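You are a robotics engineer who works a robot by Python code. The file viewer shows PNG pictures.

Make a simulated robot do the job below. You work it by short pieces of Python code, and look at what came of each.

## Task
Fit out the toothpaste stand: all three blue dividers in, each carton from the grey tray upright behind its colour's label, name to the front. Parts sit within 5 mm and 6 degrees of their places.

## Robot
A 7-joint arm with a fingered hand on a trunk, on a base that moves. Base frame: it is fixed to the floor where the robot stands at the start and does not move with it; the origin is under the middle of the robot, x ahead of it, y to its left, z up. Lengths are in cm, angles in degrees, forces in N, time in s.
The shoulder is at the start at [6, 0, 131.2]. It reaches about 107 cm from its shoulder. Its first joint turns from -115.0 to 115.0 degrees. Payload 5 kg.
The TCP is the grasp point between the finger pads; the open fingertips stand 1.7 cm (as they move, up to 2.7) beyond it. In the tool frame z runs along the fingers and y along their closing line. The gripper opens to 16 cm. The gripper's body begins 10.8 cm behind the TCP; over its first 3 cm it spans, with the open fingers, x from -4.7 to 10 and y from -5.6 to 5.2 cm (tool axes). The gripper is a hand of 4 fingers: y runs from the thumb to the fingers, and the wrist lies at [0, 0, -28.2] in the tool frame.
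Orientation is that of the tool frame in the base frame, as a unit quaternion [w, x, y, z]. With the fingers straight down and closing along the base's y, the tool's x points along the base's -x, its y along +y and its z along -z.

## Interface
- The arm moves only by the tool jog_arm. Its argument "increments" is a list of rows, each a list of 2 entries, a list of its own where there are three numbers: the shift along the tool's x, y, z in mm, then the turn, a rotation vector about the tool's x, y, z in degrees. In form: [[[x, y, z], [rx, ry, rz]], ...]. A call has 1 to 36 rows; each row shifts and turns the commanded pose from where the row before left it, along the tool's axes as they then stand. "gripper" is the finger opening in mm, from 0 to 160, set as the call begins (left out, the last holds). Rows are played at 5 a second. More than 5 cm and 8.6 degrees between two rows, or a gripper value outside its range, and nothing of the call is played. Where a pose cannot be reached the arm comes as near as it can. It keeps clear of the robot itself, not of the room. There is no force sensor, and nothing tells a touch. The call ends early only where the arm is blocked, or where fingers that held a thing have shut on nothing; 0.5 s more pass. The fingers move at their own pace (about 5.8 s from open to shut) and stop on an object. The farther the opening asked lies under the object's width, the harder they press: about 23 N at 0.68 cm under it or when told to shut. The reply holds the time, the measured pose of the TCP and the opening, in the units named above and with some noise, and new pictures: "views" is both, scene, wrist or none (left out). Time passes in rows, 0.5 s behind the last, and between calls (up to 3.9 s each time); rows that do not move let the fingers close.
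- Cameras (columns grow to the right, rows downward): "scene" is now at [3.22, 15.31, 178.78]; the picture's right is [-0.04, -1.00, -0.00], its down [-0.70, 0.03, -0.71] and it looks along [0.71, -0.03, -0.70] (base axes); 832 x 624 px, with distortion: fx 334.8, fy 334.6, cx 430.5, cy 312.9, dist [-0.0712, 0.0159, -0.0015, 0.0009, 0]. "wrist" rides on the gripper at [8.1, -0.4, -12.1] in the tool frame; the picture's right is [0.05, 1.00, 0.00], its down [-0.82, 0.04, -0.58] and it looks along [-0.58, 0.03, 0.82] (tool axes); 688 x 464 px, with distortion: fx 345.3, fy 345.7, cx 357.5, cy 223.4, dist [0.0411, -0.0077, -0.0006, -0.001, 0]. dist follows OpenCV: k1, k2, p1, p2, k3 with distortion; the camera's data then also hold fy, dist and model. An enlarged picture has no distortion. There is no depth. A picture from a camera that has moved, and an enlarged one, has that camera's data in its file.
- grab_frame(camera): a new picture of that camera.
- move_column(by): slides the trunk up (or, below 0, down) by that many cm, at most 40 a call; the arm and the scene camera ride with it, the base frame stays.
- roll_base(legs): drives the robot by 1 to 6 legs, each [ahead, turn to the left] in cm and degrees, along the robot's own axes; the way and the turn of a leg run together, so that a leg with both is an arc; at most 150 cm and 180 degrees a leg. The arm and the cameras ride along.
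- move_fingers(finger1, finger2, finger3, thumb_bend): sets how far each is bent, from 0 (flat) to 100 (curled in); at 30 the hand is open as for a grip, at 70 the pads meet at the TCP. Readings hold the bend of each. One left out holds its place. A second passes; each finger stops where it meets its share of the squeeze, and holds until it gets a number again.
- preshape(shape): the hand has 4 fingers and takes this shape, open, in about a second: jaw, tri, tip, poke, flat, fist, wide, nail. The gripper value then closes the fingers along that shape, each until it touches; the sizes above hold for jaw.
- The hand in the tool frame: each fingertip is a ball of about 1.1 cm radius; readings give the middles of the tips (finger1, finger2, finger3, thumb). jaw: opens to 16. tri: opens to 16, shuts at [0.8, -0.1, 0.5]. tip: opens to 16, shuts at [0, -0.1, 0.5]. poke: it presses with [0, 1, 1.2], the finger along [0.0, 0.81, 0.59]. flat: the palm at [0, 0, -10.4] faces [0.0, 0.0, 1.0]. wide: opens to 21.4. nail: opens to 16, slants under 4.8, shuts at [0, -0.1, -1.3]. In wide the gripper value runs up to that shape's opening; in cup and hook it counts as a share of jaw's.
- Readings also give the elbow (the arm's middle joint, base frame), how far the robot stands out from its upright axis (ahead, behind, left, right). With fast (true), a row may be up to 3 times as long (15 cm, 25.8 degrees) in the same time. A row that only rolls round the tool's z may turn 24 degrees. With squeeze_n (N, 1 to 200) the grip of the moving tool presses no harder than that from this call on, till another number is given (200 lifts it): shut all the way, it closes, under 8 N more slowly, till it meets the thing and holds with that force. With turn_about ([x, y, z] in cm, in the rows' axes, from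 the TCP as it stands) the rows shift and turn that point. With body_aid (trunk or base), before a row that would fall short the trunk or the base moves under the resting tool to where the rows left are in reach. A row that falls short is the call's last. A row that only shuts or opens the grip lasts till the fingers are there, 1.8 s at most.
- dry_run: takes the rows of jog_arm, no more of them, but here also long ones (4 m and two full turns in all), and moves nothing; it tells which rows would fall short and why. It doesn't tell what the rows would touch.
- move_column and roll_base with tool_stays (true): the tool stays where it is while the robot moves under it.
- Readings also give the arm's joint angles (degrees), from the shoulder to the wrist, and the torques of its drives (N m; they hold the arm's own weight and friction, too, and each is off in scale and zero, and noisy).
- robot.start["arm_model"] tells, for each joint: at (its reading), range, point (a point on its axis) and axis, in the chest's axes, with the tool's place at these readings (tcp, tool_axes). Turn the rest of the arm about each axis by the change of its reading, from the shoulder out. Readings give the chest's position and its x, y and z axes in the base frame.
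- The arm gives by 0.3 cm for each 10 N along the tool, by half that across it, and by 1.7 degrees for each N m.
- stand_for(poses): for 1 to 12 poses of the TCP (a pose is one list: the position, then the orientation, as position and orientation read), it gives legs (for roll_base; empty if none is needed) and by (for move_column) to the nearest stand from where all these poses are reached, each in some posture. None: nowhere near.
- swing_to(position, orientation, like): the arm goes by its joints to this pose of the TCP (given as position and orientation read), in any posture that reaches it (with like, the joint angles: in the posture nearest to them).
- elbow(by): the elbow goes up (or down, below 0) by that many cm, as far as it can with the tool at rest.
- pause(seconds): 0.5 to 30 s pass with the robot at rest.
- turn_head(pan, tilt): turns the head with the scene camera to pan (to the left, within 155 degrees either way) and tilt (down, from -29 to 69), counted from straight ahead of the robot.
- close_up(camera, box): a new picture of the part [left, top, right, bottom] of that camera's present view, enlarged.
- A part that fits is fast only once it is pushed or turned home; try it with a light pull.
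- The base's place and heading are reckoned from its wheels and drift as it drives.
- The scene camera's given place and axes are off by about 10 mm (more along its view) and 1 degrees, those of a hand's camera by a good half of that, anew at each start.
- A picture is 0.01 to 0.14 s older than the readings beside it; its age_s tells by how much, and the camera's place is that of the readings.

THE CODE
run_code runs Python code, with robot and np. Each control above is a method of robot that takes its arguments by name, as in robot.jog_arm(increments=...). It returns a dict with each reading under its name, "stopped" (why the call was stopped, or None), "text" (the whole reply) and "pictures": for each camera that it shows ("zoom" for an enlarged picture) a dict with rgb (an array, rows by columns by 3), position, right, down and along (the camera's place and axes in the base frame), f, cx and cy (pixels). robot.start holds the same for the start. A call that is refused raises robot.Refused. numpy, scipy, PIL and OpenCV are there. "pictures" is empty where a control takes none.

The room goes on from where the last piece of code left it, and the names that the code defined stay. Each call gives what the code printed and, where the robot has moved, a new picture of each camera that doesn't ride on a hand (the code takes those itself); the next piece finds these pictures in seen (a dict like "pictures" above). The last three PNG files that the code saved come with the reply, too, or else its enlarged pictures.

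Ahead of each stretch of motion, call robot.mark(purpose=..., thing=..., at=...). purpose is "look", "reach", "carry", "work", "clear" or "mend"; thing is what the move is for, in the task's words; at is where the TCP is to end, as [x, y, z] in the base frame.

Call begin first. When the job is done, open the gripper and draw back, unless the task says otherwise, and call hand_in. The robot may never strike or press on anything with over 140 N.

Request:
begin()

```text
The code runs in /workdir/runs/start0.
time: 0.0
position: [38.95, -33.74, 101.35]
orientation: [0.0, 0.0, 1.0, 0.001]
finger_gap: 15.97
shape: jaw
bend: [30.0, 30.0, 30.0, 30.0]
fingertips: [[3.0, 9.05, 0.7], [-0.06, 8.98, 0.77], [-2.97, 9.0, 0.68], [0.05, -9.18, 0.37]]
joint angles: [56.0, 33.2, 11.9, 117.6, -21.9, 35.3, -134.0]
joint torques: [-0.33, -22.83, -0.69, -9.78, -0.04, 0.08, -0.25]
elbow: [20.37, -19.79, 161.68]
trunk travel left (down, up): [-92.1, 6.9]
robot x, y, heading: [-0.4, -0.11, -0.2]
stands out: [45.5, 30.2, 34.5, 44.6]
chest position: [-0.07, 0.0, 131.14]
chest axes: [[1.0, 0.0, 0.0], [0.0, 1.0, 0.0001], [0.0, -0.0001, 1.0]]
head pan, tilt: [-2.1, 44.8]
at 0 s; pictures: scene
```

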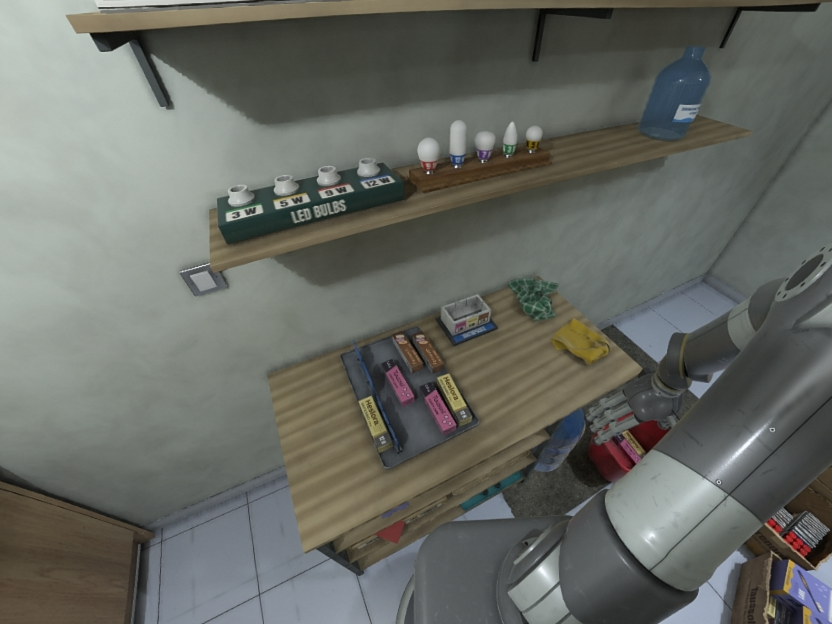

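```python
import json
print({k:v for k,v in robot.start.items() if k not in('pictures','text')})
for k,v in robot.start['pictures'].items(): print(k,{a:b for a,b in v.items() if a!='rgb'})
r1=robot.close_up(camera='scene',box=[330,310,500,480])
r2=robot.close_up(camera='scene',box=[425,280,515,355])
print(r1['text'])
for r in (r1,r2):
  for k,v in r['pictures'].items(): print(k,v['rgb'].shape,{a:b for a,b in v.items() if a!='rgb'})
```

```text
{'stopped': None, 'time': 0.0, 'position': [38.95, -33.74, 101.35], 'orientation': [0.0, 0.0, 1.0, 0.001], 'finger_gap': 15.97, 'shape': 'jaw', 'bend': [30.0, 30.0, 30.0, 30.0], 'fingertips': [[3.0, 9.05, 0.7], [-0.06, 8.98, 0.77], [-2.97, 9.0, 0.68], [0.05, -9.18, 0.37]], 'joint angles': [56.0, 33.2, 11.9, 117.6, -21.9, 35.3, -134.0], 'joint torques': [-0.33, -22.83, -0.69, -9.78, -0.04, 0.08, -0.25], 'elbow': [20.37, -19.79, 161.68], 'trunk travel left (down, up)': [-92.1, 6.9], 'robot x, y, heading': [-0.4, -0.11, -0.2], 'stands out': [45.5, 30.2, 34.5, 44.6], 'chest position': [-0.07, 0.0, 131.14], 'chest axes': [[1.0, 0.0, 0.0], [0.0, 1.0, 0.0001], [0.0, -0.0001, 1.0]], 'head pan, tilt': [-2.1, 44.8], 'arm_model': {'at': [56.03, 33.21, 11.86, 117.57, -21.88, 35.27, -133.99], 'range': [[-112.0, 112.0], [-18.0, 155.0], [-147.0, 147.0], [2.0, 147.0], [-164.0, 164.0], [-164.0, 164.0], [-172.0, 172.0]], 'point': [[6.0, 0.01, -9.99], [6.0, 0.01, 0.01], [9.55, -5.26, 9.72], [20.31, -19.79, 30.26], [27.76, -26.07, 21.36], [38.85, -33.82, -1.69], [38.85, -33.82, -8.69]], 'axis': [[0.0, -0.0001, -1.0], [0.8294, 0.5587, 0.0], [0.3059, -0.4542, 0.8367], [0.7156, 0.6894, 0.1125], [0.415, -0.2901, -0.8623], [0.6014, 0.623, -0.5002], [0.0001, -0.0001, -1.0]], 'slides': [False, False, False, False, False, False, False], 'tcp': [38.85, -33.83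, -29.86], 'tool_axes': [[-1.0, 0.0, -0.0001], [0.0, 1.0, -0.0001], [0.0001, -0.0001, -1.0]]}}
scene {'position': array([  3.22,  15.31, 178.78]), 'right': array([-3.640e-02, -9.993e-01, -1.000e-04]), 'down': array([-0.7037,  0.0257, -0.71  ]), 'along': array([ 0.7095, -0.0258, -0.7042]), 'f': 334.8, 'cx': 430.5, 'cy': 312.9, 'fy': 334.6, 'dist': array([-0.0712,  0.0159, -0.0015,  0.0009,  0.    ]), 'model': 'radial', 'age_s': 0.034}
wrist {'position': array([ 30.82, -34.34, 113.44]), 'right': array([-0.0521,  0.9987,  0.0013]), 'down': array([0.8156, 0.0417, 0.5772]), 'along': array([ 0.5763,  0.0312, -0.8167]), 'f': 345.3, 'cx': 357.5, 'cy': 223.4, 'fy': 345.7, 'dist': array([ 0.0411, -0.0077, -0.0006, -0.001 ,  0.    ]), 'model': 'radial', 'age_s': 0.044}
3.59 times; it has an f, cx and cy of its own
zoom (627, 832, 3) {'position': array([  3.22,  15.31, 178.78]), 'right': array([-3.640e-02, -9.993e-01, -1.000e-04]), 'down': array([-0.7037,  0.0257, -0.71  ]), 'along': array([ 0.7095, -0.0258, -0.7042]), 'f': 1202.0, 'cx': 473.8, 'cy': 10.4, 'age_s': 0.034}
zoom (627, 832, 3) {'position': array([  3.22,  15.31, 178.78]), 'right': array([-3.640e-02, -9.993e-01, -1.000e-04]), 'down': array([-0.7037,  0.0257, -0.71  ]), 'along': array([ 0.7095, -0.0258, -0.7042]), 'f': 2784.7, 'cx': 85.3, 'cy': 274.5, 'age_s': 0.034}
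at 0 s; pictures: 002_zoom.png, 003_zoom.png
```

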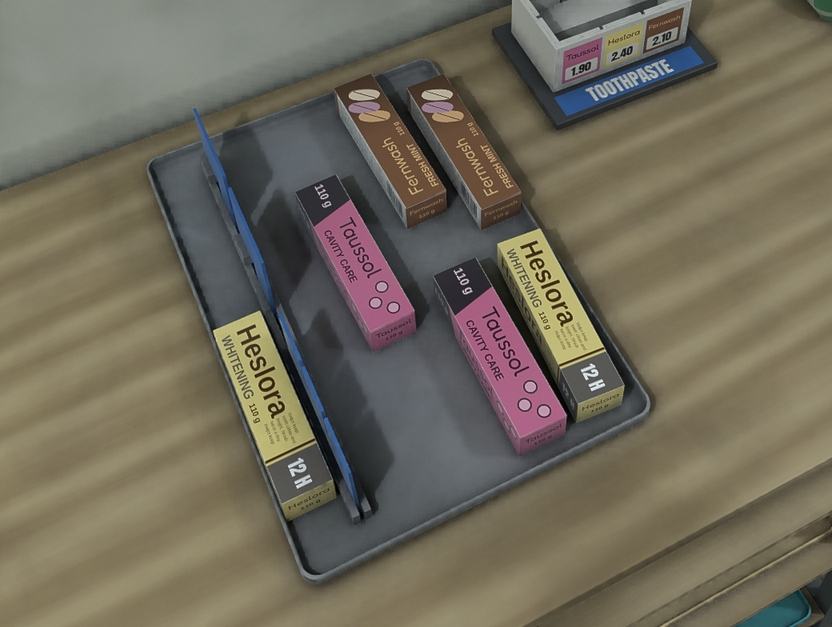

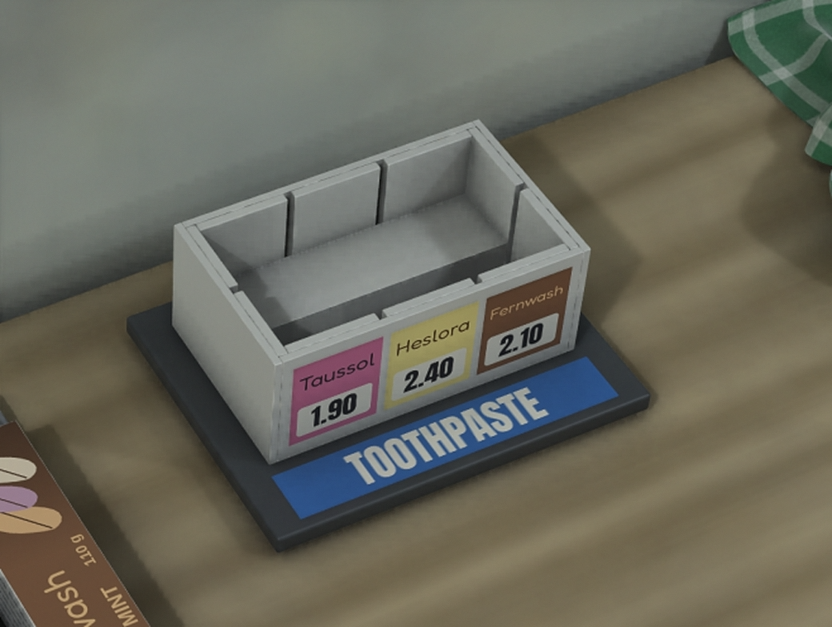

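```python
from PIL import Image
import cv2
def save(p,name): Image.fromarray(p['rgb']).save(name)
z1=robot.close_up(camera='scene',box=[340,335,400,400])['pictures']['zoom']
z2=robot.close_up(camera='scene',box=[355,385,425,465])['pictures']['zoom']
w=robot.grab_frame(camera='wrist')['pictures']['wrist']
save(z1,'a.png');save(z2,'b.png');save(w,'c.png')
S0=robot.start['pictures']['scene']; Z_tray0=r1['pictures']['zoom']; Z_stand0=r2['pictures']['zoom']; W0=w
for z in (z1,z2): print({a:b for a,b in z.items() if a!='rgb'})
```

```text
{'position': array([  3.22,  15.31, 178.78]), 'right': array([-3.640e-02, -9.993e-01, -1.000e-04]), 'down': array([-0.7037,  0.0257, -0.71  ]), 'along': array([ 0.7095, -0.0258, -0.7042]), 'f': 3176.5, 'cx': 995.1, 'cy': -210.3, 'age_s': 0.034}
{'position': array([  3.22,  15.31, 178.78]), 'right': array([-3.640e-02, -9.993e-01, -1.000e-04]), 'down': array([-0.7037,  0.0257, -0.71  ]), 'along': array([ 0.7095, -0.0258, -0.7042]), 'f': 2533.5, 'cx': 728.8, 'cy': -548.7, 'age_s': 0.034}
at 0 s; pictures: a.png, b.png, c.png
```

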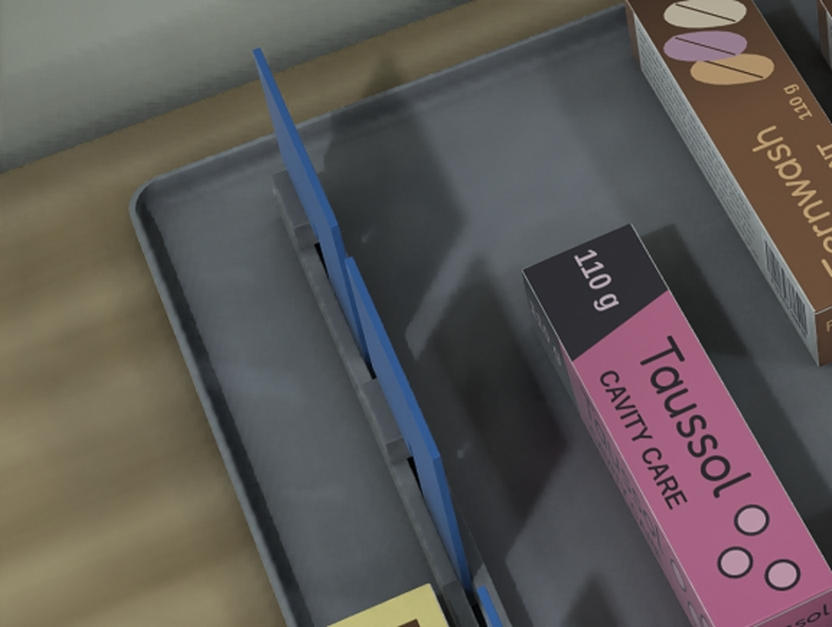

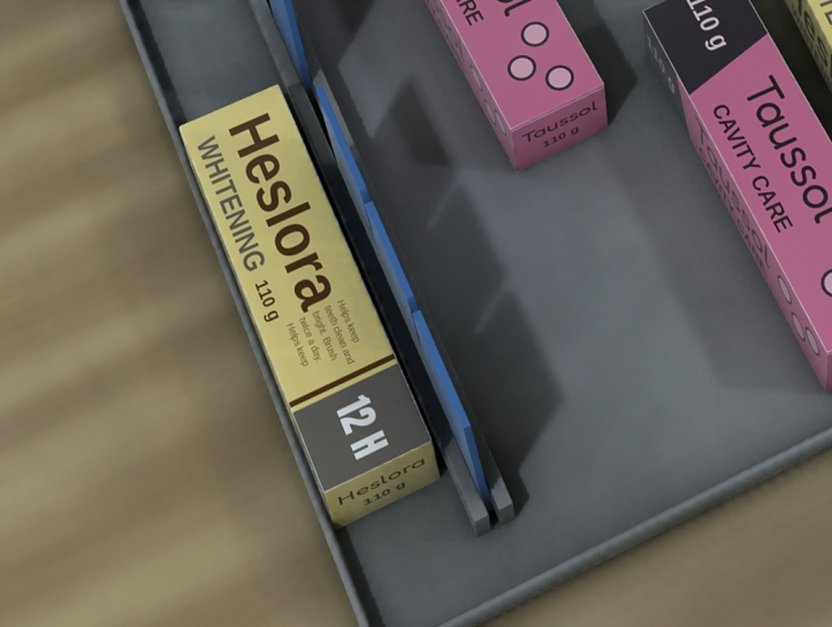

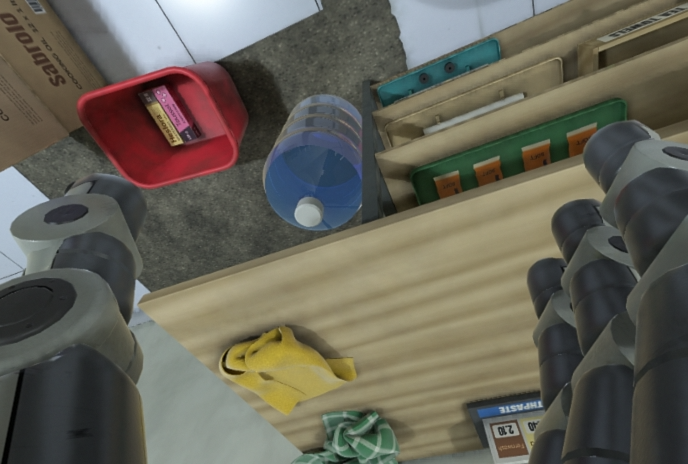

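```python
from scipy.spatial.transform import Rotation as Rot
np.set_printoptions(precision=2,suppress=True,linewidth=150)
def Kof(p): return np.array([[p['f'],0,p['cx']],[0,p.get('fy',p['f']),p['cy']],[0,0,1.]])
def Dof(p): return np.array(p.get('dist',np.zeros(5)),float)
def Rof(p): return np.array([p['right'],p['down'],p['along']],float)
def ray(p,u,v):
    x=cv2.undistortPointsIter(np.array([[[u,v]]],float),Kof(p),Dof(p),None,None,(3,50,1e-10))[0,0]
    d=Rof(p).T@np.array([x[0],x[1],1]); return np.array(p['position'],float),d/np.linalg.norm(d)
def onz(p,u,v,z):
    o,d=ray(p,u,v); return o+d*(z-o[2])/d[2]
def proj(p,P):
    P=np.atleast_2d(np.array(P,float)); c=(P-p['position'])@Rof(p).T
    return cv2.projectPoints(c,np.zeros(3),np.zeros(3),Kof(p),Dof(p))[0][:,0]
def tri(obs):
    A=np.zeros((3,3));b=np.zeros(3);rs=[]
    for p,u,v in obs:
        o,d=ray(p,u,v);M=np.eye(3)-np.outer(d,d);A+=M;b+=M@o;rs.append((o,M))
    X=np.linalg.solve(A,b); return X,[round(float(np.linalg.norm(M@(X-o))),2) for o,M in rs]
print(tri([(S0,642,369),(W0,138,304)]))
print(tri([(Z_stand0,649,394),(W0,466,404)]))
for z in (70,72,75):
  print(z,[onz(S0,u,v,z) for u,v in [(642,369),(303,548),(267,374),(538,275)]])
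print(tri([(S0,642,369),(W0,138,304)]))
```

```text
(array([ 70.51, -64.04,  79.69]), [0.76, 0.76])
(array([ 89.27, -13.42,  83.48]), [0.98, 0.98])
70 [array([ 77.37, -72.87,  70.  ]), array([21.43, 50.08, 70.  ]), array([80.72, 77.37, 70.  ]), array([138.97, -46.09,  70.  ])]
72 [array([ 76.01, -71.25,  72.  ]), array([21.1 , 49.44, 72.  ]), array([79.29, 76.23, 72.  ]), array([136.47, -44.96,  72.  ])]
75 [array([ 73.97, -68.81,  75.  ]), array([20.59, 48.48, 75.  ]), array([77.16, 74.52, 75.  ]), array([132.73, -43.26,  75.  ])]
(array([ 70.51, -64.04,  79.69]), [0.76, 0.76])
at 0 s; pictures: none, as the robot has not moved
```

```python
wz=robot.close_up(camera='wrist',box=[440,380,560,464])['pictures']['zoom']
wz2=robot.close_up(camera='wrist',box=[100,260,220,344])['pictures']['zoom']
sz=robot.close_up(camera='scene',box=[560,310,680,400])['pictures']['zoom']
save(wz,'a.png');save(wz2,'b.png');save(sz,'c.png')
```

```text
at 0 s; pictures: a.png, b.png, c.png
```

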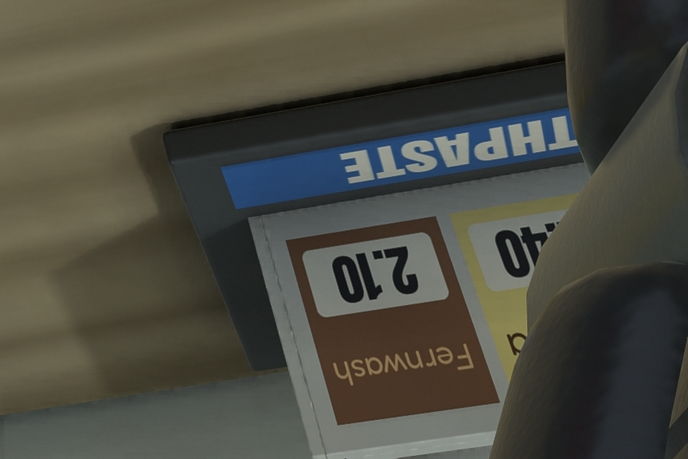

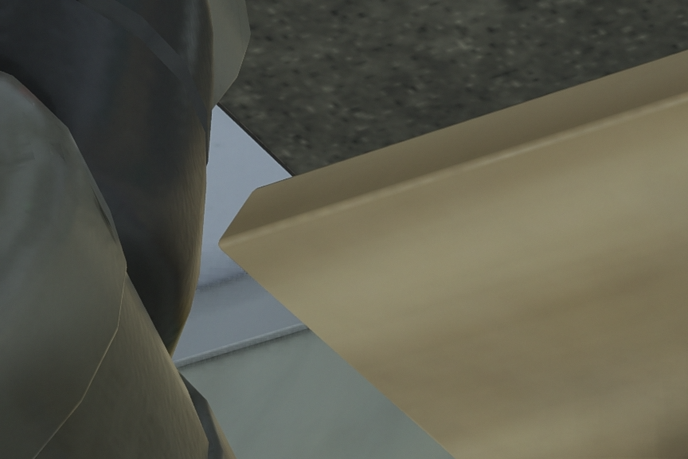

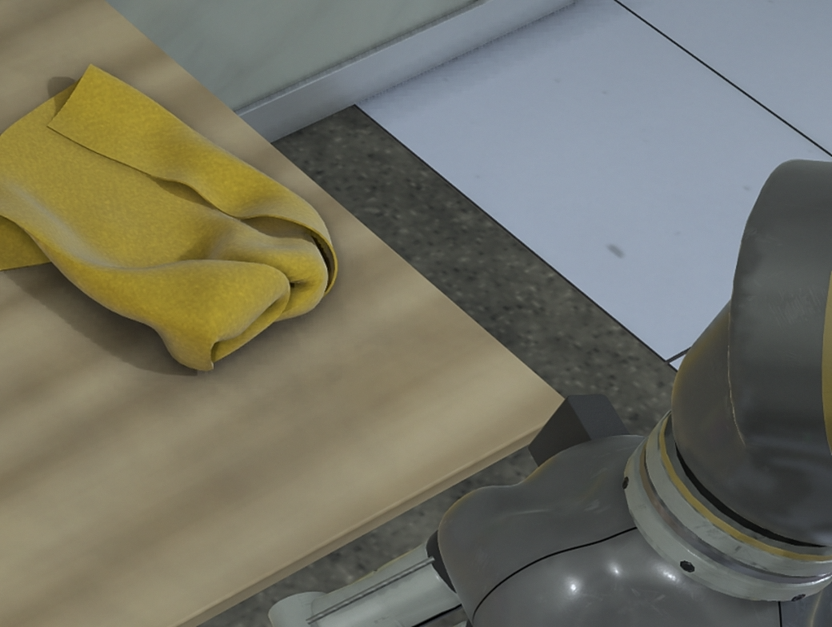

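```python
print(proj(sz,[[30.82,-34.34,113.44],[38.95,-33.74,101.35],[38.95,-33.74,118],[47,-34,113.4]]))
print('corner',tri([(sz,571,402),(wz2,219,244)]))
print('base FR top',tri([(Z_stand0,649,394),(wz,169,164)]))
print('base FR bot',tri([(Z_stand0,648,407),(wz,163,133)]))
print('lab BR',tri([(Z_stand0,562,343),(wz,287,240)]))
print('lab TR',tri([(Z_stand0,573,266),(wz,337,425)]))
print('lab BL',tri([(Z_stand0,477,375),(wz,435,216)]))
print('lab TL',tri([(Z_stand0,486,298),(wz,499,402)]))
print('blue FR',tri([(Z_stand0,619,397),(wz,220,167)]))
for z in (80,82):
  print(z,[onz(S0,u,v,z) for u,v in [(303,548),(267,374),(538,275)]],onz(sz,571,402,z))
  print(' stand base',[onz(Z_stand0,u,v,z+1) for u,v in [(649,394),(278,541),(127,317)]])
  print(' tray',[onz(Z_tray0,u,v,z+1.5) for u,v in [(145,160),(435,55),(655,412),(308,587)]])
# wall at floor
print(onz(S0,150,535,0),onz(S0,280,478,0),onz(S0,705,280,0))
```

```text
[[726.25 858.08]
 [426.49 788.82]
 [640.91 549.56]
 [470.38 423.75]]
corner (array([ 69.9 , -63.79,  80.51]), [0.94, 0.94])
base FR top (array([ 88.84, -13.36,  84.29]), [0.71, 0.71])
base FR bot (array([ 88.71, -13.39,  83.48]), [0.76, 0.76])
lab BR (array([91.06, -9.53, 85.43]), [0.77, 0.77])
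lab TR (array([91.34, -9.5 , 90.27]), [0.69, 0.69])
lab BL (array([89.33, -5.42, 85.37]), [0.67, 0.67])
lab TL (array([89.53, -5.37, 90.26]), [0.62, 0.62])
blue FR (array([ 88.55, -11.92,  84.48]), [0.69, 0.69])
80 [array([19.76, 46.89, 80.  ]), array([73.6 , 71.67, 80.  ]), array([126.49, -40.44,  80.  ])] [ 70.58 -65.42  80.  ]
 stand base [array([ 92.65, -14.9 ,  81.  ]), array([84.22,  3.6 , 81.  ]), array([98.7 ,  9.79, 81.  ])]
 tray [array([80.78, 46.09, 81.5 ]), array([94.38, 16.3 , 81.5 ]), array([51.67, -2.03, 81.5 ]), array([38.32, 26.89, 81.5 ])]
82 [array([19.42, 46.25, 82.  ]), array([72.17, 70.53, 82.  ]), array([123.99, -39.31,  82.  ])] [ 69.21 -63.79  82.  ]
 stand base [array([ 90.82, -14.28,  83.  ]), array([82.56,  3.84, 83.  ]), array([96.75,  9.9 , 83.  ])]
 tray [array([79.18, 45.46, 83.5 ]), array([92.5 , 16.28, 83.5 ]), array([50.68, -1.68, 83.5 ]), array([37.6 , 26.65, 83.5 ])]
[ 38.38 147.18   0.  ] [64.71 91.08  0.  ] [ 215.25 -234.43    0.  ]
at 0 s; pictures: none, as the robot has not moved
```

```python
h0=robot.close_up(camera='scene',box=[570,330,730,450])['pictures']['zoom']
sh0=robot.close_up(camera='scene',box=[160,130,440,340])['pictures']['zoom']
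t0=robot.close_up(camera='scene',box=[270,400,570,624])['pictures']['zoom']
save(h0,'a.png');save(sh0,'b.png');save(t0,'c.png')
```

```text
at 0 s; pictures: a.png, b.png, c.png
```

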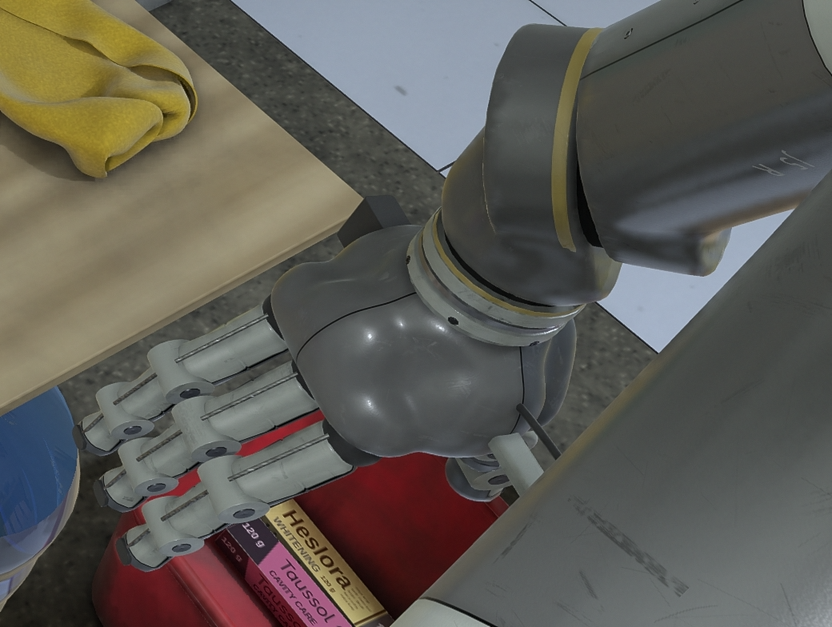

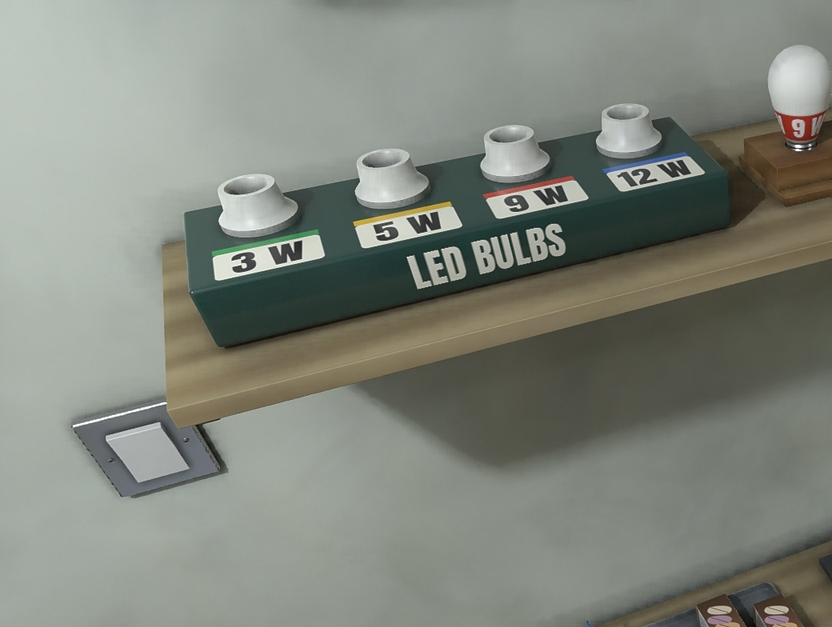

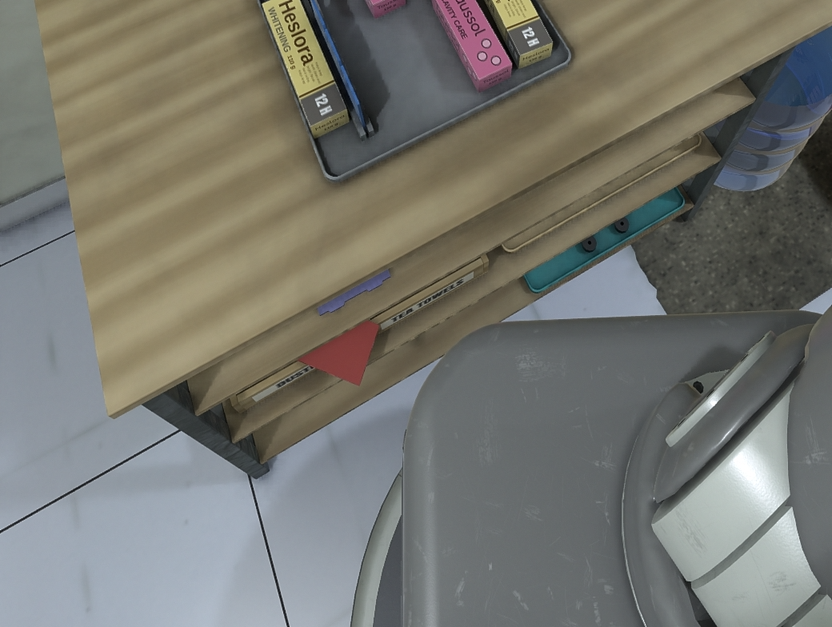

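```python
TH=np.radians(24.3); nA=np.array([np.cos(TH),np.sin(TH),0]); nB=np.array([-np.sin(TH),np.cos(TH),0]); nZ=np.array([0,0,1.])
RT=np.array([nA,nB,nZ])
def T(p): return RT@np.array(p,float)
def B(p): return RT.T@np.array(p,float)
def onplane(p,u,v,n,c):
    o,d=ray(p,u,v); return o+d*(c-o@n)/(d@n)
s=onplane(sh0,163,243,nA,96.5);print('shelf rear left',T(s)); print('front left',T(onz(sh0,167,410,s[2])), T(onz(S0,750,131,s[2])),T(onz(S0,700,115,s[2])))
f=T(onz(sh0,167,410,s[2]));print('under',T(onplane(sh0,178,428,nA,f[0])))
zt=82.5
print('stand base',[T(onz(Z_stand0,u,v,zt+.9)) for u,v in [(649,394),(278,541),(127,317)]])
bl=T(onz(Z_stand0,271,463,zt+.9));br=T(onz(Z_stand0,575,346,zt+.9));bb=T(onz(Z_stand0,173,325,zt+.9));print('box bottom',bl,br,bb)
tp=T(onplane(Z_stand0,276,364,nA,bl[0]));print(tp)
print('box top',[T(onz(Z_stand0,u,v,tp[2])) for u,v in [(276,364),(591,249),(478,119),(175,225)]])
print('grooves',[T(onz(Z_stand0,u,v,tp[2])) for u,v in [(380,315),(476,280),(289,195),(382,163),(235,289),(522,186)]])
# cartons
for nm,top,bot in [('T1',[(295,191),(335,174),(414,313),(369,333)],(374,351)),('T2',[(433,275),(476,257),(567,418),(520,439)],(519,456)),('H1',[(213,329),(260,310),(334,482),(281,504)],(288,521)),('H2',[(497,243),(539,227),(625,386),(578,406)],(575,422)),('F1',[(334,88),(372,73),(447,193),(407,210)],(409,229)),('F2',[(407,88),(445,73),(521,194),(482,210)],(481,229))]:
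    b=T(onz(Z_tray0,*bot,zt+.3)); t=T(onplane(Z_tray0,*top[3],nA,b[0]))
    print(nm,b,t,[T(onz(Z_tray0,u,v,t[2])) for u,v in top])
print('rack',T(onz(z2,475,535,zt+.3)),T(onz(z2,513,520,zt+.3)),T(onz(z1,273,185,zt+.3)))
```

```text
shelf rear left [ 96.5   27.69 142.45]
front left [ 71.29  27.66 142.45] [  77.15 -161.84  142.45] [ 100.09 -165.03  142.45]
under [ 71.29  27.64 140.99]
stand base [array([ 76.61, -50.13,  83.4 ]), array([ 76.54, -30.3 ,  83.4 ]), array([ 91.9 , -30.61,  83.4 ])]
box bottom [ 80.71 -32.26  83.4 ] [ 80.75 -48.76  83.4 ] [ 90.45 -32.33  83.4 ]
[ 80.71 -32.16  90.01]
box top [array([ 80.71, -32.16,  90.01]), array([ 80.63, -48.57,  90.01]), array([ 90.53, -48.72,  90.01]), array([ 90.48, -32.29,  90.01])]
grooves [array([ 81.27, -37.78,  90.01]), array([ 81.25, -42.8 ,  90.01]), array([ 89.91, -37.99,  90.01]), array([ 89.88, -43.  ,  90.01]), array([ 85.59, -32.77,  90.01]), array([ 85.6 , -48.05,  90.01])]
T1 [61.62 -3.53 82.8 ] [61.62 -3.27 86.05] [array([78.69, -2.83, 86.05]), array([78.89, -6.99, 86.05]), array([61.68, -7.55, 86.05]), array([61.62, -3.27, 86.05])]
T2 [ 47.48 -10.5   82.8 ] [ 47.48 -10.5   85.86] [array([ 64.55, -10.72,  85.86]), array([ 64.54, -15.02,  85.86]), array([ 47.36, -14.79,  85.86]), array([ 47.48, -10.5 ,  85.86])]
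H1 [50.91  8.42 82.8 ] [50.91  8.61 86.2 ] [array([67.88,  8.67, 86.2 ]), array([67.85,  4.42, 86.2 ]), array([50.71,  4.29, 86.2 ]), array([50.91,  8.61, 86.2 ])]
H2 [ 48.   -16.12  82.8 ] [ 48.   -16.22  85.53] [array([ 65.23, -17.53,  85.53]), array([ 65.07, -21.85,  85.53]), array([ 47.8 , -20.64,  85.53]), array([ 48.  , -16.22,  85.53])]
F1 [ 72.04 -11.59  82.8 ] [ 72.04 -11.51  85.92] [array([ 89.34, -11.03,  85.92]), array([ 89.52, -15.35,  85.92]), array([ 72.14, -15.73,  85.92]), array([ 72.04, -11.51,  85.92])]
F2 [ 68.97 -17.77  82.8 ] [ 68.97 -17.86  85.81] [array([ 86.08, -17.8 ,  85.81]), array([ 86.23, -22.21,  85.81]), array([ 68.98, -22.02,  85.81]), array([ 68.97, -17.86,  85.81])]
rack [48.35  3.88 82.8 ] [48.23  2.38 82.8 ] [88.99  3.8  82.8 ]
at 0 s; pictures: none, as the robot has not moved
```

```python
AM=robot.start['arm_model']
q0=np.array(AM['at']);PT=np.array(AM['point']);AX=np.array(AM['axis']);AX/=np.linalg.norm(AX,axis=1)[:,None];RNG=np.array(AM['range'])
def fk(q,pts=False):
    R=np.eye(3);t=np.zeros(3);P=[]
    for i in range(7):
        P.append(R@PT[i]+t)
        Ri=Rot.from_rotvec(AX[i]*np.radians(q[i]-q0[i])).as_matrix()
        t=t+R@(PT[i]-Ri@PT[i]);R=R@Ri
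    p=R@np.array(AM['tcp'])+t;Rt=R@np.array(AM['tool_axes']).T
    return (p,Rt,np.array(P)) if pts else (p,Rt)
p,Rt,P=fk(np.zeros(7),True);print(p,'\n',Rt,'\n',P)
for j4 in (2,10,20,30,40,60):
    p,Rt,P=fk([0,0,0,j4,0,0,0],True);print(j4,np.linalg.norm(P[5]-P[1]))
for z in (15,25,35,45): print('base edge',z,[onz(t0,u,v,z) for u,v in [(352,622),(362,560),(380,510),(401,472)]])
for z in (115,121): print('platform',z,[onz(t0,u,v,z) for u,v in [(404,600),(408,420),(490,325),(800,312)]])
print('leg foot',T(onz(t0,262,476,0)),T(onz(t0,683,221,0)))
print('leg top',T(onplane(t0,143,403,nB,T(onz(t0,262,476,0))[1])))
print('bottle',T(tri([(S0,577,415),(W0,308,211)])[0]), 'bucket',T(onz(S0,610,470,0)),'box',T(onz(S0,740,560,0)),T(onz(S0,745,545,0)))
def quat(R):
    x,y,z,w=Rot.from_matrix(R).as_quat(); return [float(w),float(x),float(y),float(z)]
def Rq(q): return Rot.from_quat([q[1],q[2],q[3],q[0]]).as_matrix()
def frame(y,z):
    y=np.array(y,float);z=np.array(z,float);z/=np.linalg.norm(z);y=y-z*(y@z);y/=np.linalg.norm(y);return np.array([np.cross(y,z),y,z]).T
poses=[list(B([56.5,3.1,88]))+quat(frame(nB,-nZ)),list(B([85.6,-39,90]))+quat(frame(nA,-nZ)),list(B([85.6,-39,98]))+quat(frame(nA,-nZ)),list(B([81,-13,85]))+quat(frame(nB,-nZ)),list(B([87.7,-45,96]))+quat(frame(-nB,nA))]
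print(robot.stand_for(poses=[[float(x) for x in p] for p in poses]))
```

```text
[  6.     0.02 106.18] 
 [[-0. -1. -0.]
 [ 1. -0.  0.]
 [-0. -0.  1.]] 
 [[ 6.    0.01 -9.99]
 [ 6.    0.01  0.01]
 [ 6.    0.01 11.61]
 [ 9.95  0.01 38.69]
 [ 5.99  0.01 51.28]
 [ 5.99  0.01 78.01]
 [ 5.99  0.01 85.01]]
2 78.12366741051851
10 78.38976822323299
20 78.18539754697537
30 77.38602788513327
40 75.99774415415709
60 71.50110905295364
base edge 15 [array([ 4.82, 28.16, 15.  ]), array([11.03, 27.01, 15.  ]), array([16.33, 24.56, 15.  ]), array([20.55, 21.49, 15.  ])]
base edge 25 [array([ 4.73, 27.38, 25.  ]), array([10.55, 26.3 , 25.  ]), array([15.53, 24.  , 25.  ]), array([19.49, 21.12, 25.  ])]
base edge 35 [array([ 4.63, 26.6 , 35.  ]), array([10.07, 25.58, 35.  ]), array([14.73, 23.43, 35.  ]), array([18.44, 20.74, 35.  ])]
base edge 45 [array([ 4.53, 25.81, 45.  ]), array([ 9.6 , 24.87, 45.  ]), array([13.93, 22.87, 45.  ]), array([17.38, 20.36, 45.  ])]
platform 115 [array([  4.59,  17.55, 115.  ]), array([ 12.4,  17.3, 115. ]), array([ 17.16,  11.98, 115.  ]), array([ 17.15,  -8.28, 115.  ])]
platform 121 [array([  4.46,  17.34, 121.  ]), array([ 11.54,  17.11, 121.  ]), array([ 15.85,  12.29, 121.  ]), array([ 15.84,  -6.06, 121.  ])]
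leg foot [38.88 31.55  0.  ] [ 39.62 -54.16   0.  ]
leg top [35.82 31.55 79.95]
bottle [ 38.31 -61.49  68.3 ] bucket [ 23.22 -99.73   0.  ] box [ -34.62 -121.97    0.  ] [ -32.32 -129.96    0.  ]
{'stopped': None, 'text': 'legs: None\nby: None', 'legs': None, 'by': None, 'pictures': {}}
at 0 s; pictures: scene
```

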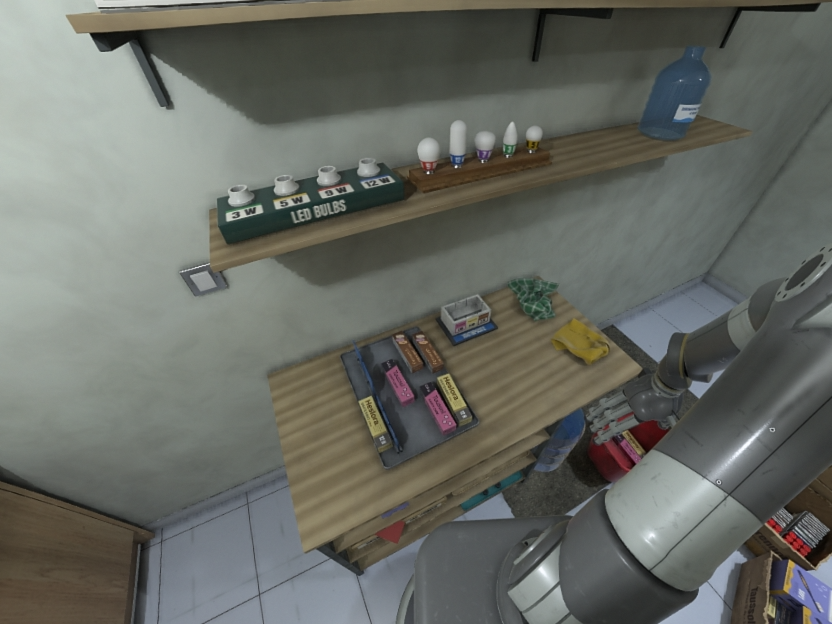

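```python
def sf(ps):
    r=robot.stand_for(poses=[[float(x) for x in p] for p in ps])
    if r['legs'] is None: return None
    x,y,h=-.4,-.11,-.2
    for d,t in r['legs']:
        for i in range(100):
            h+=t/200;x+=d/100*np.cos(np.radians(h));y+=d/100*np.sin(np.radians(h));h+=t/200
    return r['legs'],r['by'],T([x,y,0])[:2],round(h-24.3,1)
for p in poses: print(sf([p]))
print(sf(poses[1:4]))
print(sf([list(B([85.6,-39,90]))+quat(frame(-nA,-nZ))]))
for z in (20,40,60): print(T(onz(t0,360,386,z)),T(onz(t0,232,403,z)),T(onz(t0,355,300,z)))
t1=robot.close_up(camera='scene',box=[500,400,832,624])['pictures']['zoom'];save(t1,'a.png')
t2=robot.close_up(camera='scene',box=[320,480,450,580])['pictures']['zoom'];save(t2,'b.png')
```

```text
([], 0.0, array([-0.41,  0.06]), -24.5)
None
None
([[0.0, -45.0], [10.61, 0.0], [0.0, 45.0]], -10.0, array([ 3.31, -9.87]), -24.5)
([[0.0, -45.0], [10.61, 0.0], [0.0, 45.0]], -20.0, array([ 3.31, -9.87]), -24.5)
None
None
[39.24 12.6  20.  ] [45.92 30.88 20.  ] [50.38  8.92 20.  ]
[35.46 12.61 40.  ] [41.3  28.58 40.  ] [45.2   9.39 40.  ]
[31.68 12.61 60.  ] [36.68 26.28 60.  ] [40.01  9.86 60.  ]
at 0 s; pictures: scene, a.png, b.png
```

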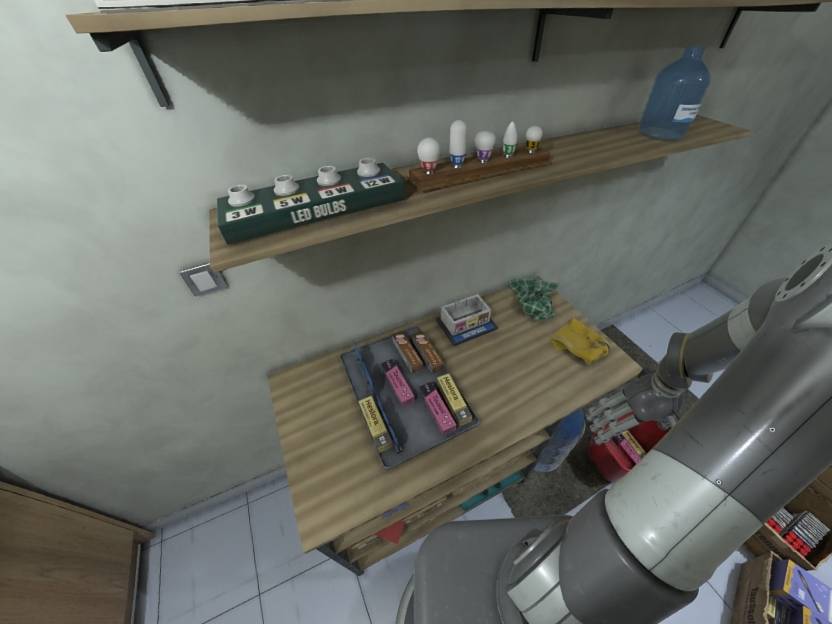

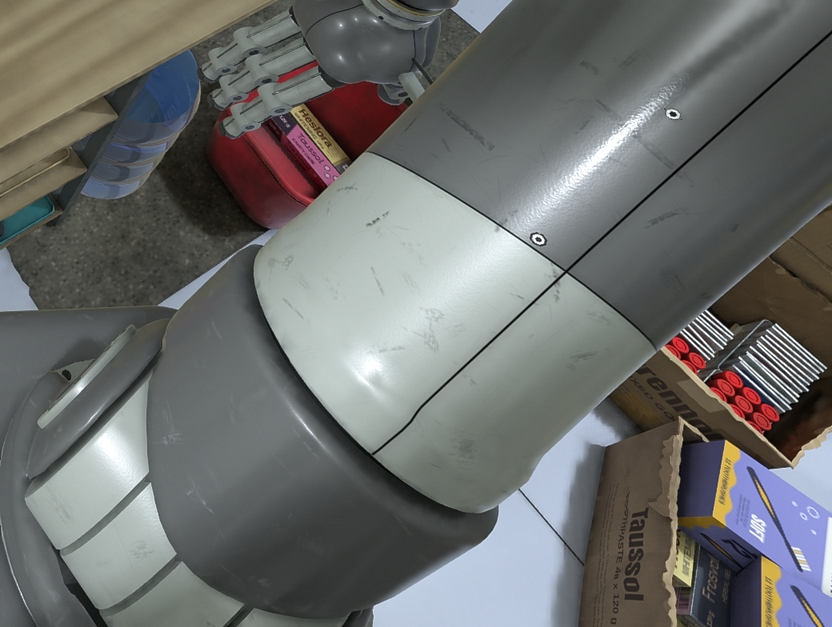

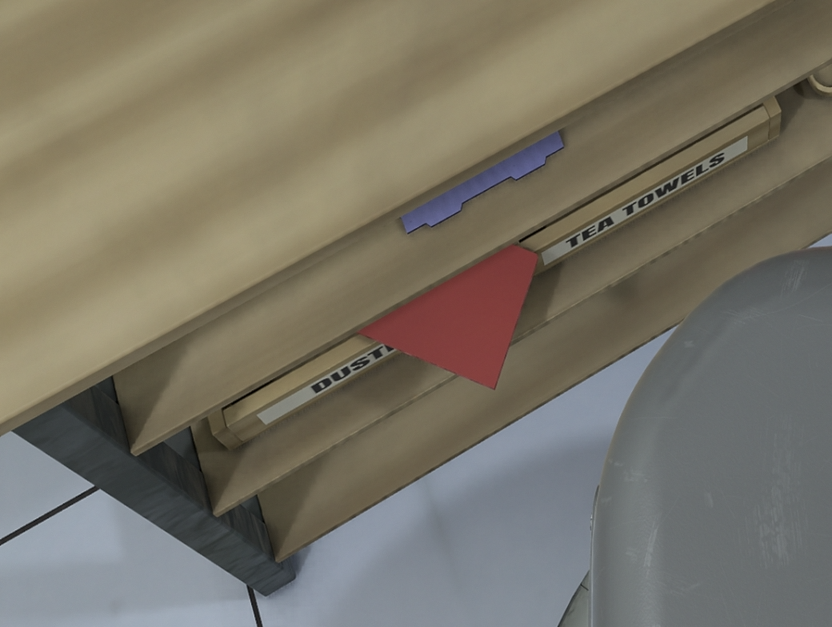

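```python
robot.mark(purpose='look',thing='room beside the base',at=[38.95,-33.74,101.35])
r=robot.turn_head(pan=80,tilt=69)
print(r['text']); L0=r['pictures']['scene']; print({a:b for a,b in L0.items() if a!='rgb'})
```

```text
time: 2.0
position: [38.95, -33.74, 101.35]
orientation: [0.0, 0.0, 1.0, 0.001]
finger_gap: 15.97
shape: jaw
bend: [30.0, 30.0, 30.0, 30.0]
fingertips: [[3.0, 9.05, 0.7], [-0.06, 8.98, 0.77], [-2.97, 9.0, 0.68], [0.05, -9.18, 0.37]]
joint angles: [56.0, 33.2, 11.9, 117.6, -21.9, 35.3, -134.0]
joint torques: [0.24, -22.81, 0.43, -9.03, -0.17, 0.15, -0.26]
elbow: [20.37, -19.79, 161.68]
trunk travel left (down, up): [-92.1, 6.9]
robot x, y, heading: [-0.4, -0.11, -0.2]
stands out: [45.5, 30.2, 34.5, 44.6]
chest position: [-0.06, 0.0, 131.14]
chest axes: [[1.0, 0.0, 0.0], [0.0, 1.0, 0.0001], [0.0, -0.0001, 1.0]]
head pan, tilt: [79.9, 68.8]
{'position': array([ -4.93,  21.68, 175.52]), 'right': array([ 0.98, -0.17, -0.  ]), 'down': array([-0.16, -0.92, -0.36]), 'along': array([ 0.06,  0.36, -0.93]), 'f': 334.8, 'cx': 430.5, 'cy': 312.9, 'fy': 334.6, 'dist': array([-0.07,  0.02, -0.  ,  0.  ,  0.  ]), 'model': 'radial', 'age_s': 0.037}
at 2 s; pictures: scene
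```

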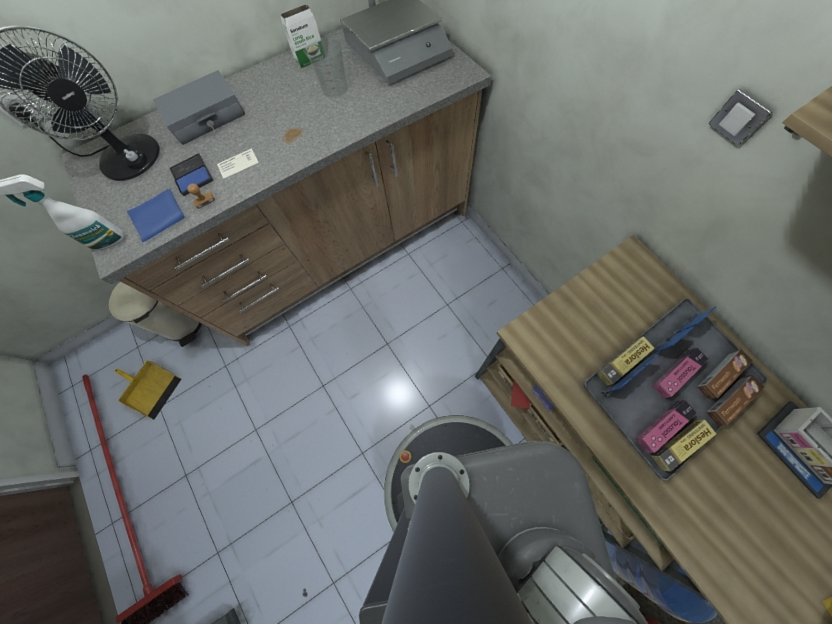

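```python
L1=robot.close_up(camera='scene',box=[370,330,640,540])['pictures']['zoom'];save(L1,'a.png')
for z in (10,20,30): print(z,[np.linalg.norm(onz(L0,u,v,z)[:2]).round(1) for u,v in [(384,487),(394,452),(420,424),(456,415),(490,425),(511,443),(393,525)]])
print('leg',T(onz(L0,476,377,0)),'table corners',T(onz(L0,498,332,82.5)),T(onz(L0,634,235,82.5)))
print('wall',T(onz(L0,467,218,0)),T(onz(L0,535,300,0)))
for z in (8,15,35,60): print(z,'shelf edges',T(onz(t2,277,562,z)),T(onz(t2,217,516,z)),T(onz(t2,133,456,z)))
for z in (8,15,35,60): print(z,'wrist shelf edges',T(onz(W0,372,85,z)),T(onz(W0,373,112,z)),T(onz(W0,377,153,z)))
```

```text
10 [np.float64(29.6), np.float64(30.0), np.float64(31.4), np.float64(32.6), np.float64(33.9), np.float64(34.9), np.float64(29.0)]
20 [np.float64(28.4), np.float64(29.3), np.float64(30.8), np.float64(31.8), np.float64(32.6), np.float64(33.0), np.float64(27.1)]
30 [np.float64(27.2), np.float64(28.6), np.float64(30.3), np.float64(31.0), np.float64(31.3), np.float64(31.3), np.float64(25.3)]
leg [42.19 34.71  0.  ] table corners [37.7  35.52 82.5 ] [97.34 36.11 82.5 ]
wall [ 98.55 118.42  -0.  ] [96.89 50.73  0.  ]
8 shelf edges [39.04 30.38  8.  ] [43.46 33.46  8.  ] [49.6  37.98  8.  ]
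15 shelf edges [37.82 29.65 15.  ] [42.06 32.61 15.  ] [47.95 36.94 15.  ]
35 shelf edges [34.33 27.58 35.  ] [38.05 30.17 35.  ] [43.22 33.97 35.  ]
60 shelf edges [29.97 24.98 60.  ] [33.04 27.12 60.  ] [37.31 30.26 60.  ]
8 wrist shelf edges [ 39.25 -49.16   8.  ] [ 46.63 -51.51   8.  ] [ 59.57 -54.78   8.  ]
15 wrist shelf edges [ 37.57 -48.82  15.  ] [ 44.46 -51.01  15.  ] [ 56.54 -54.07  15.  ]
35 wrist shelf edges [ 32.78 -47.83  35.  ] [ 38.27 -49.58  35.  ] [ 47.89 -52.02  35.  ]
60 wrist shelf edges [ 26.78 -46.61  60.  ] [ 30.52 -47.8   60.  ] [ 37.08 -49.46  60.  ]
at 2 s; pictures: a.png
```

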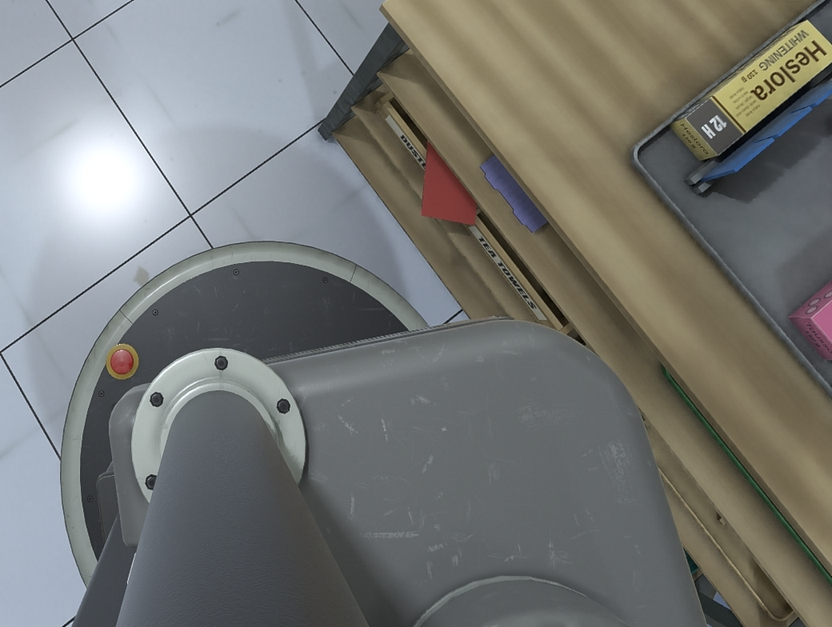

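```python
robot.mark(purpose='reach',thing='long blue divider',at=[float(x) for x in B([56.5,3.1,88])])
r=robot.turn_head(pan=0,tilt=48); S1=r['pictures']['scene']
r=robot.roll_base(legs=[[0,-57.7],[32.3,0],[0,77]])
print(r['text'])
if r['stopped'] is None:
    r=robot.move_column(by=-8,tool_stays=True); print(r['text'])
last=r
```

```text
time: 11.8
position: [65.36, -45.63, 101.29]
orientation: [-0.001, -0.179, 0.984, -0.002]
finger_gap: 15.97
shape: jaw
bend: [30.0, 30.0, 30.0, 30.0]
fingertips: [[3.03, 9.04, 0.59], [-0.04, 8.96, 0.49], [-3.02, 9.04, 0.61], [0.05, -9.18, 0.37]]
joint angles: [55.9, 33.2, 11.8, 117.6, -22.0, 35.3, -133.8]
joint torques: [-0.2, -22.27, -0.06, -9.87, -0.14, 0.02, -0.21]
elbow: [43.26, -38.83, 161.49]
trunk travel left (down, up): [-92.1, 6.9]
robot x, y, heading: [16.89, -27.47, 20.5]
stands out: [45.6, 30.2, 34.5, 44.6]
chest position: [17.18, -27.67, 131.2]
chest axes: [[0.9369, 0.3497, -0.0002], [-0.3497, 0.9369, -0.0001], [0.0001, 0.0002, 1.0]]
head pan, tilt: [0.1, 48.0]
time: 13.5
position: [65.33, -45.65, 101.34]
orientation: [0.0, -0.179, 0.984, -0.001]
finger_gap: 15.97
shape: jaw
bend: [30.0, 30.0, 30.0, 30.0]
fingertips: [[3.03, 9.04, 0.59], [-0.04, 8.96, 0.49], [-3.02, 9.04, 0.61], [0.05, -9.18, 0.37]]
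joint angles: [58.3, 23.8, 14.4, 116.9, -21.2, 46.8, -140.4]
joint torques: [-0.45, -20.11, -0.25, -10.77, -0.01, 0.1, -0.39]
elbow: [38.44, -36.53, 157.14]
trunk travel left (down, up): [-84.1, 14.9]
robot x, y, heading: [16.89, -27.46, 20.5]
stands out: [45.6, 30.2, 34.5, 44.6]
chest position: [17.21, -27.62, 123.21]
chest axes: [[0.9369, 0.3495, -0.0001], [-0.3495, 0.9369, 0.0], [0.0001, 0.0, 1.0]]
head pan, tilt: [0.1, 48.0]
at 14 s; pictures: scene
```

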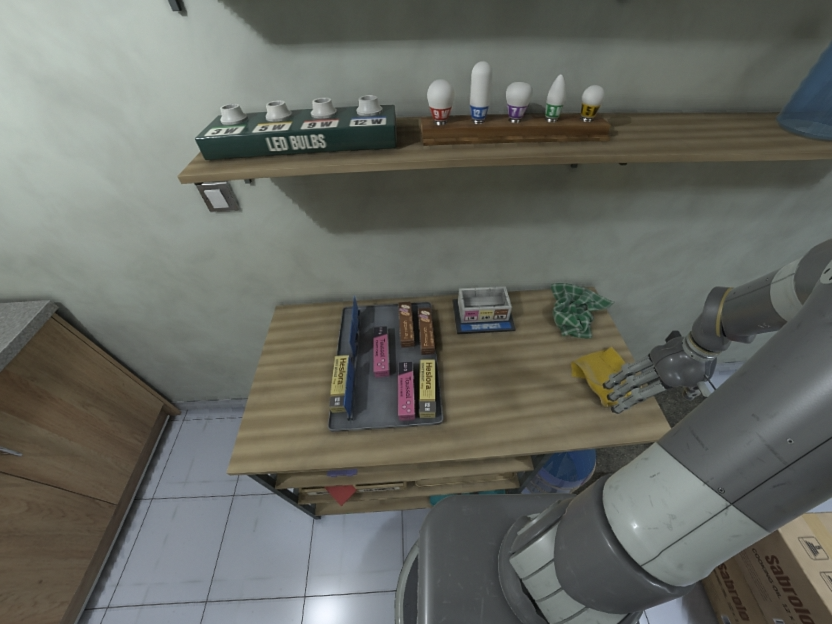

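```python
S2=seen['scene']
def cu(cam,box): return robot.close_up(camera=cam,box=[float(x) for x in box])['pictures']['zoom']
A_st=cu('scene',[445,278,525,338]); A_d1=cu('scene',[320,290,400,370]); A_d2=cu('scene',[310,355,400,435]); A_tr=cu('scene',[310,290,460,435])
save(A_st,'a.png');save(A_d1,'b.png');save(A_d2,'c.png')
print(T(S2['position']))
print(T(onplane(S2,573,166,nA,96.5)),T(onplane(S2,248,182,nA,96.5)))
```

```text
[  8.2  -16.79 170.22]
[ 96.5  -62.22 130.04] [ 96.5   27.03 128.56]
at 14 s; pictures: a.png, b.png, c.png
```

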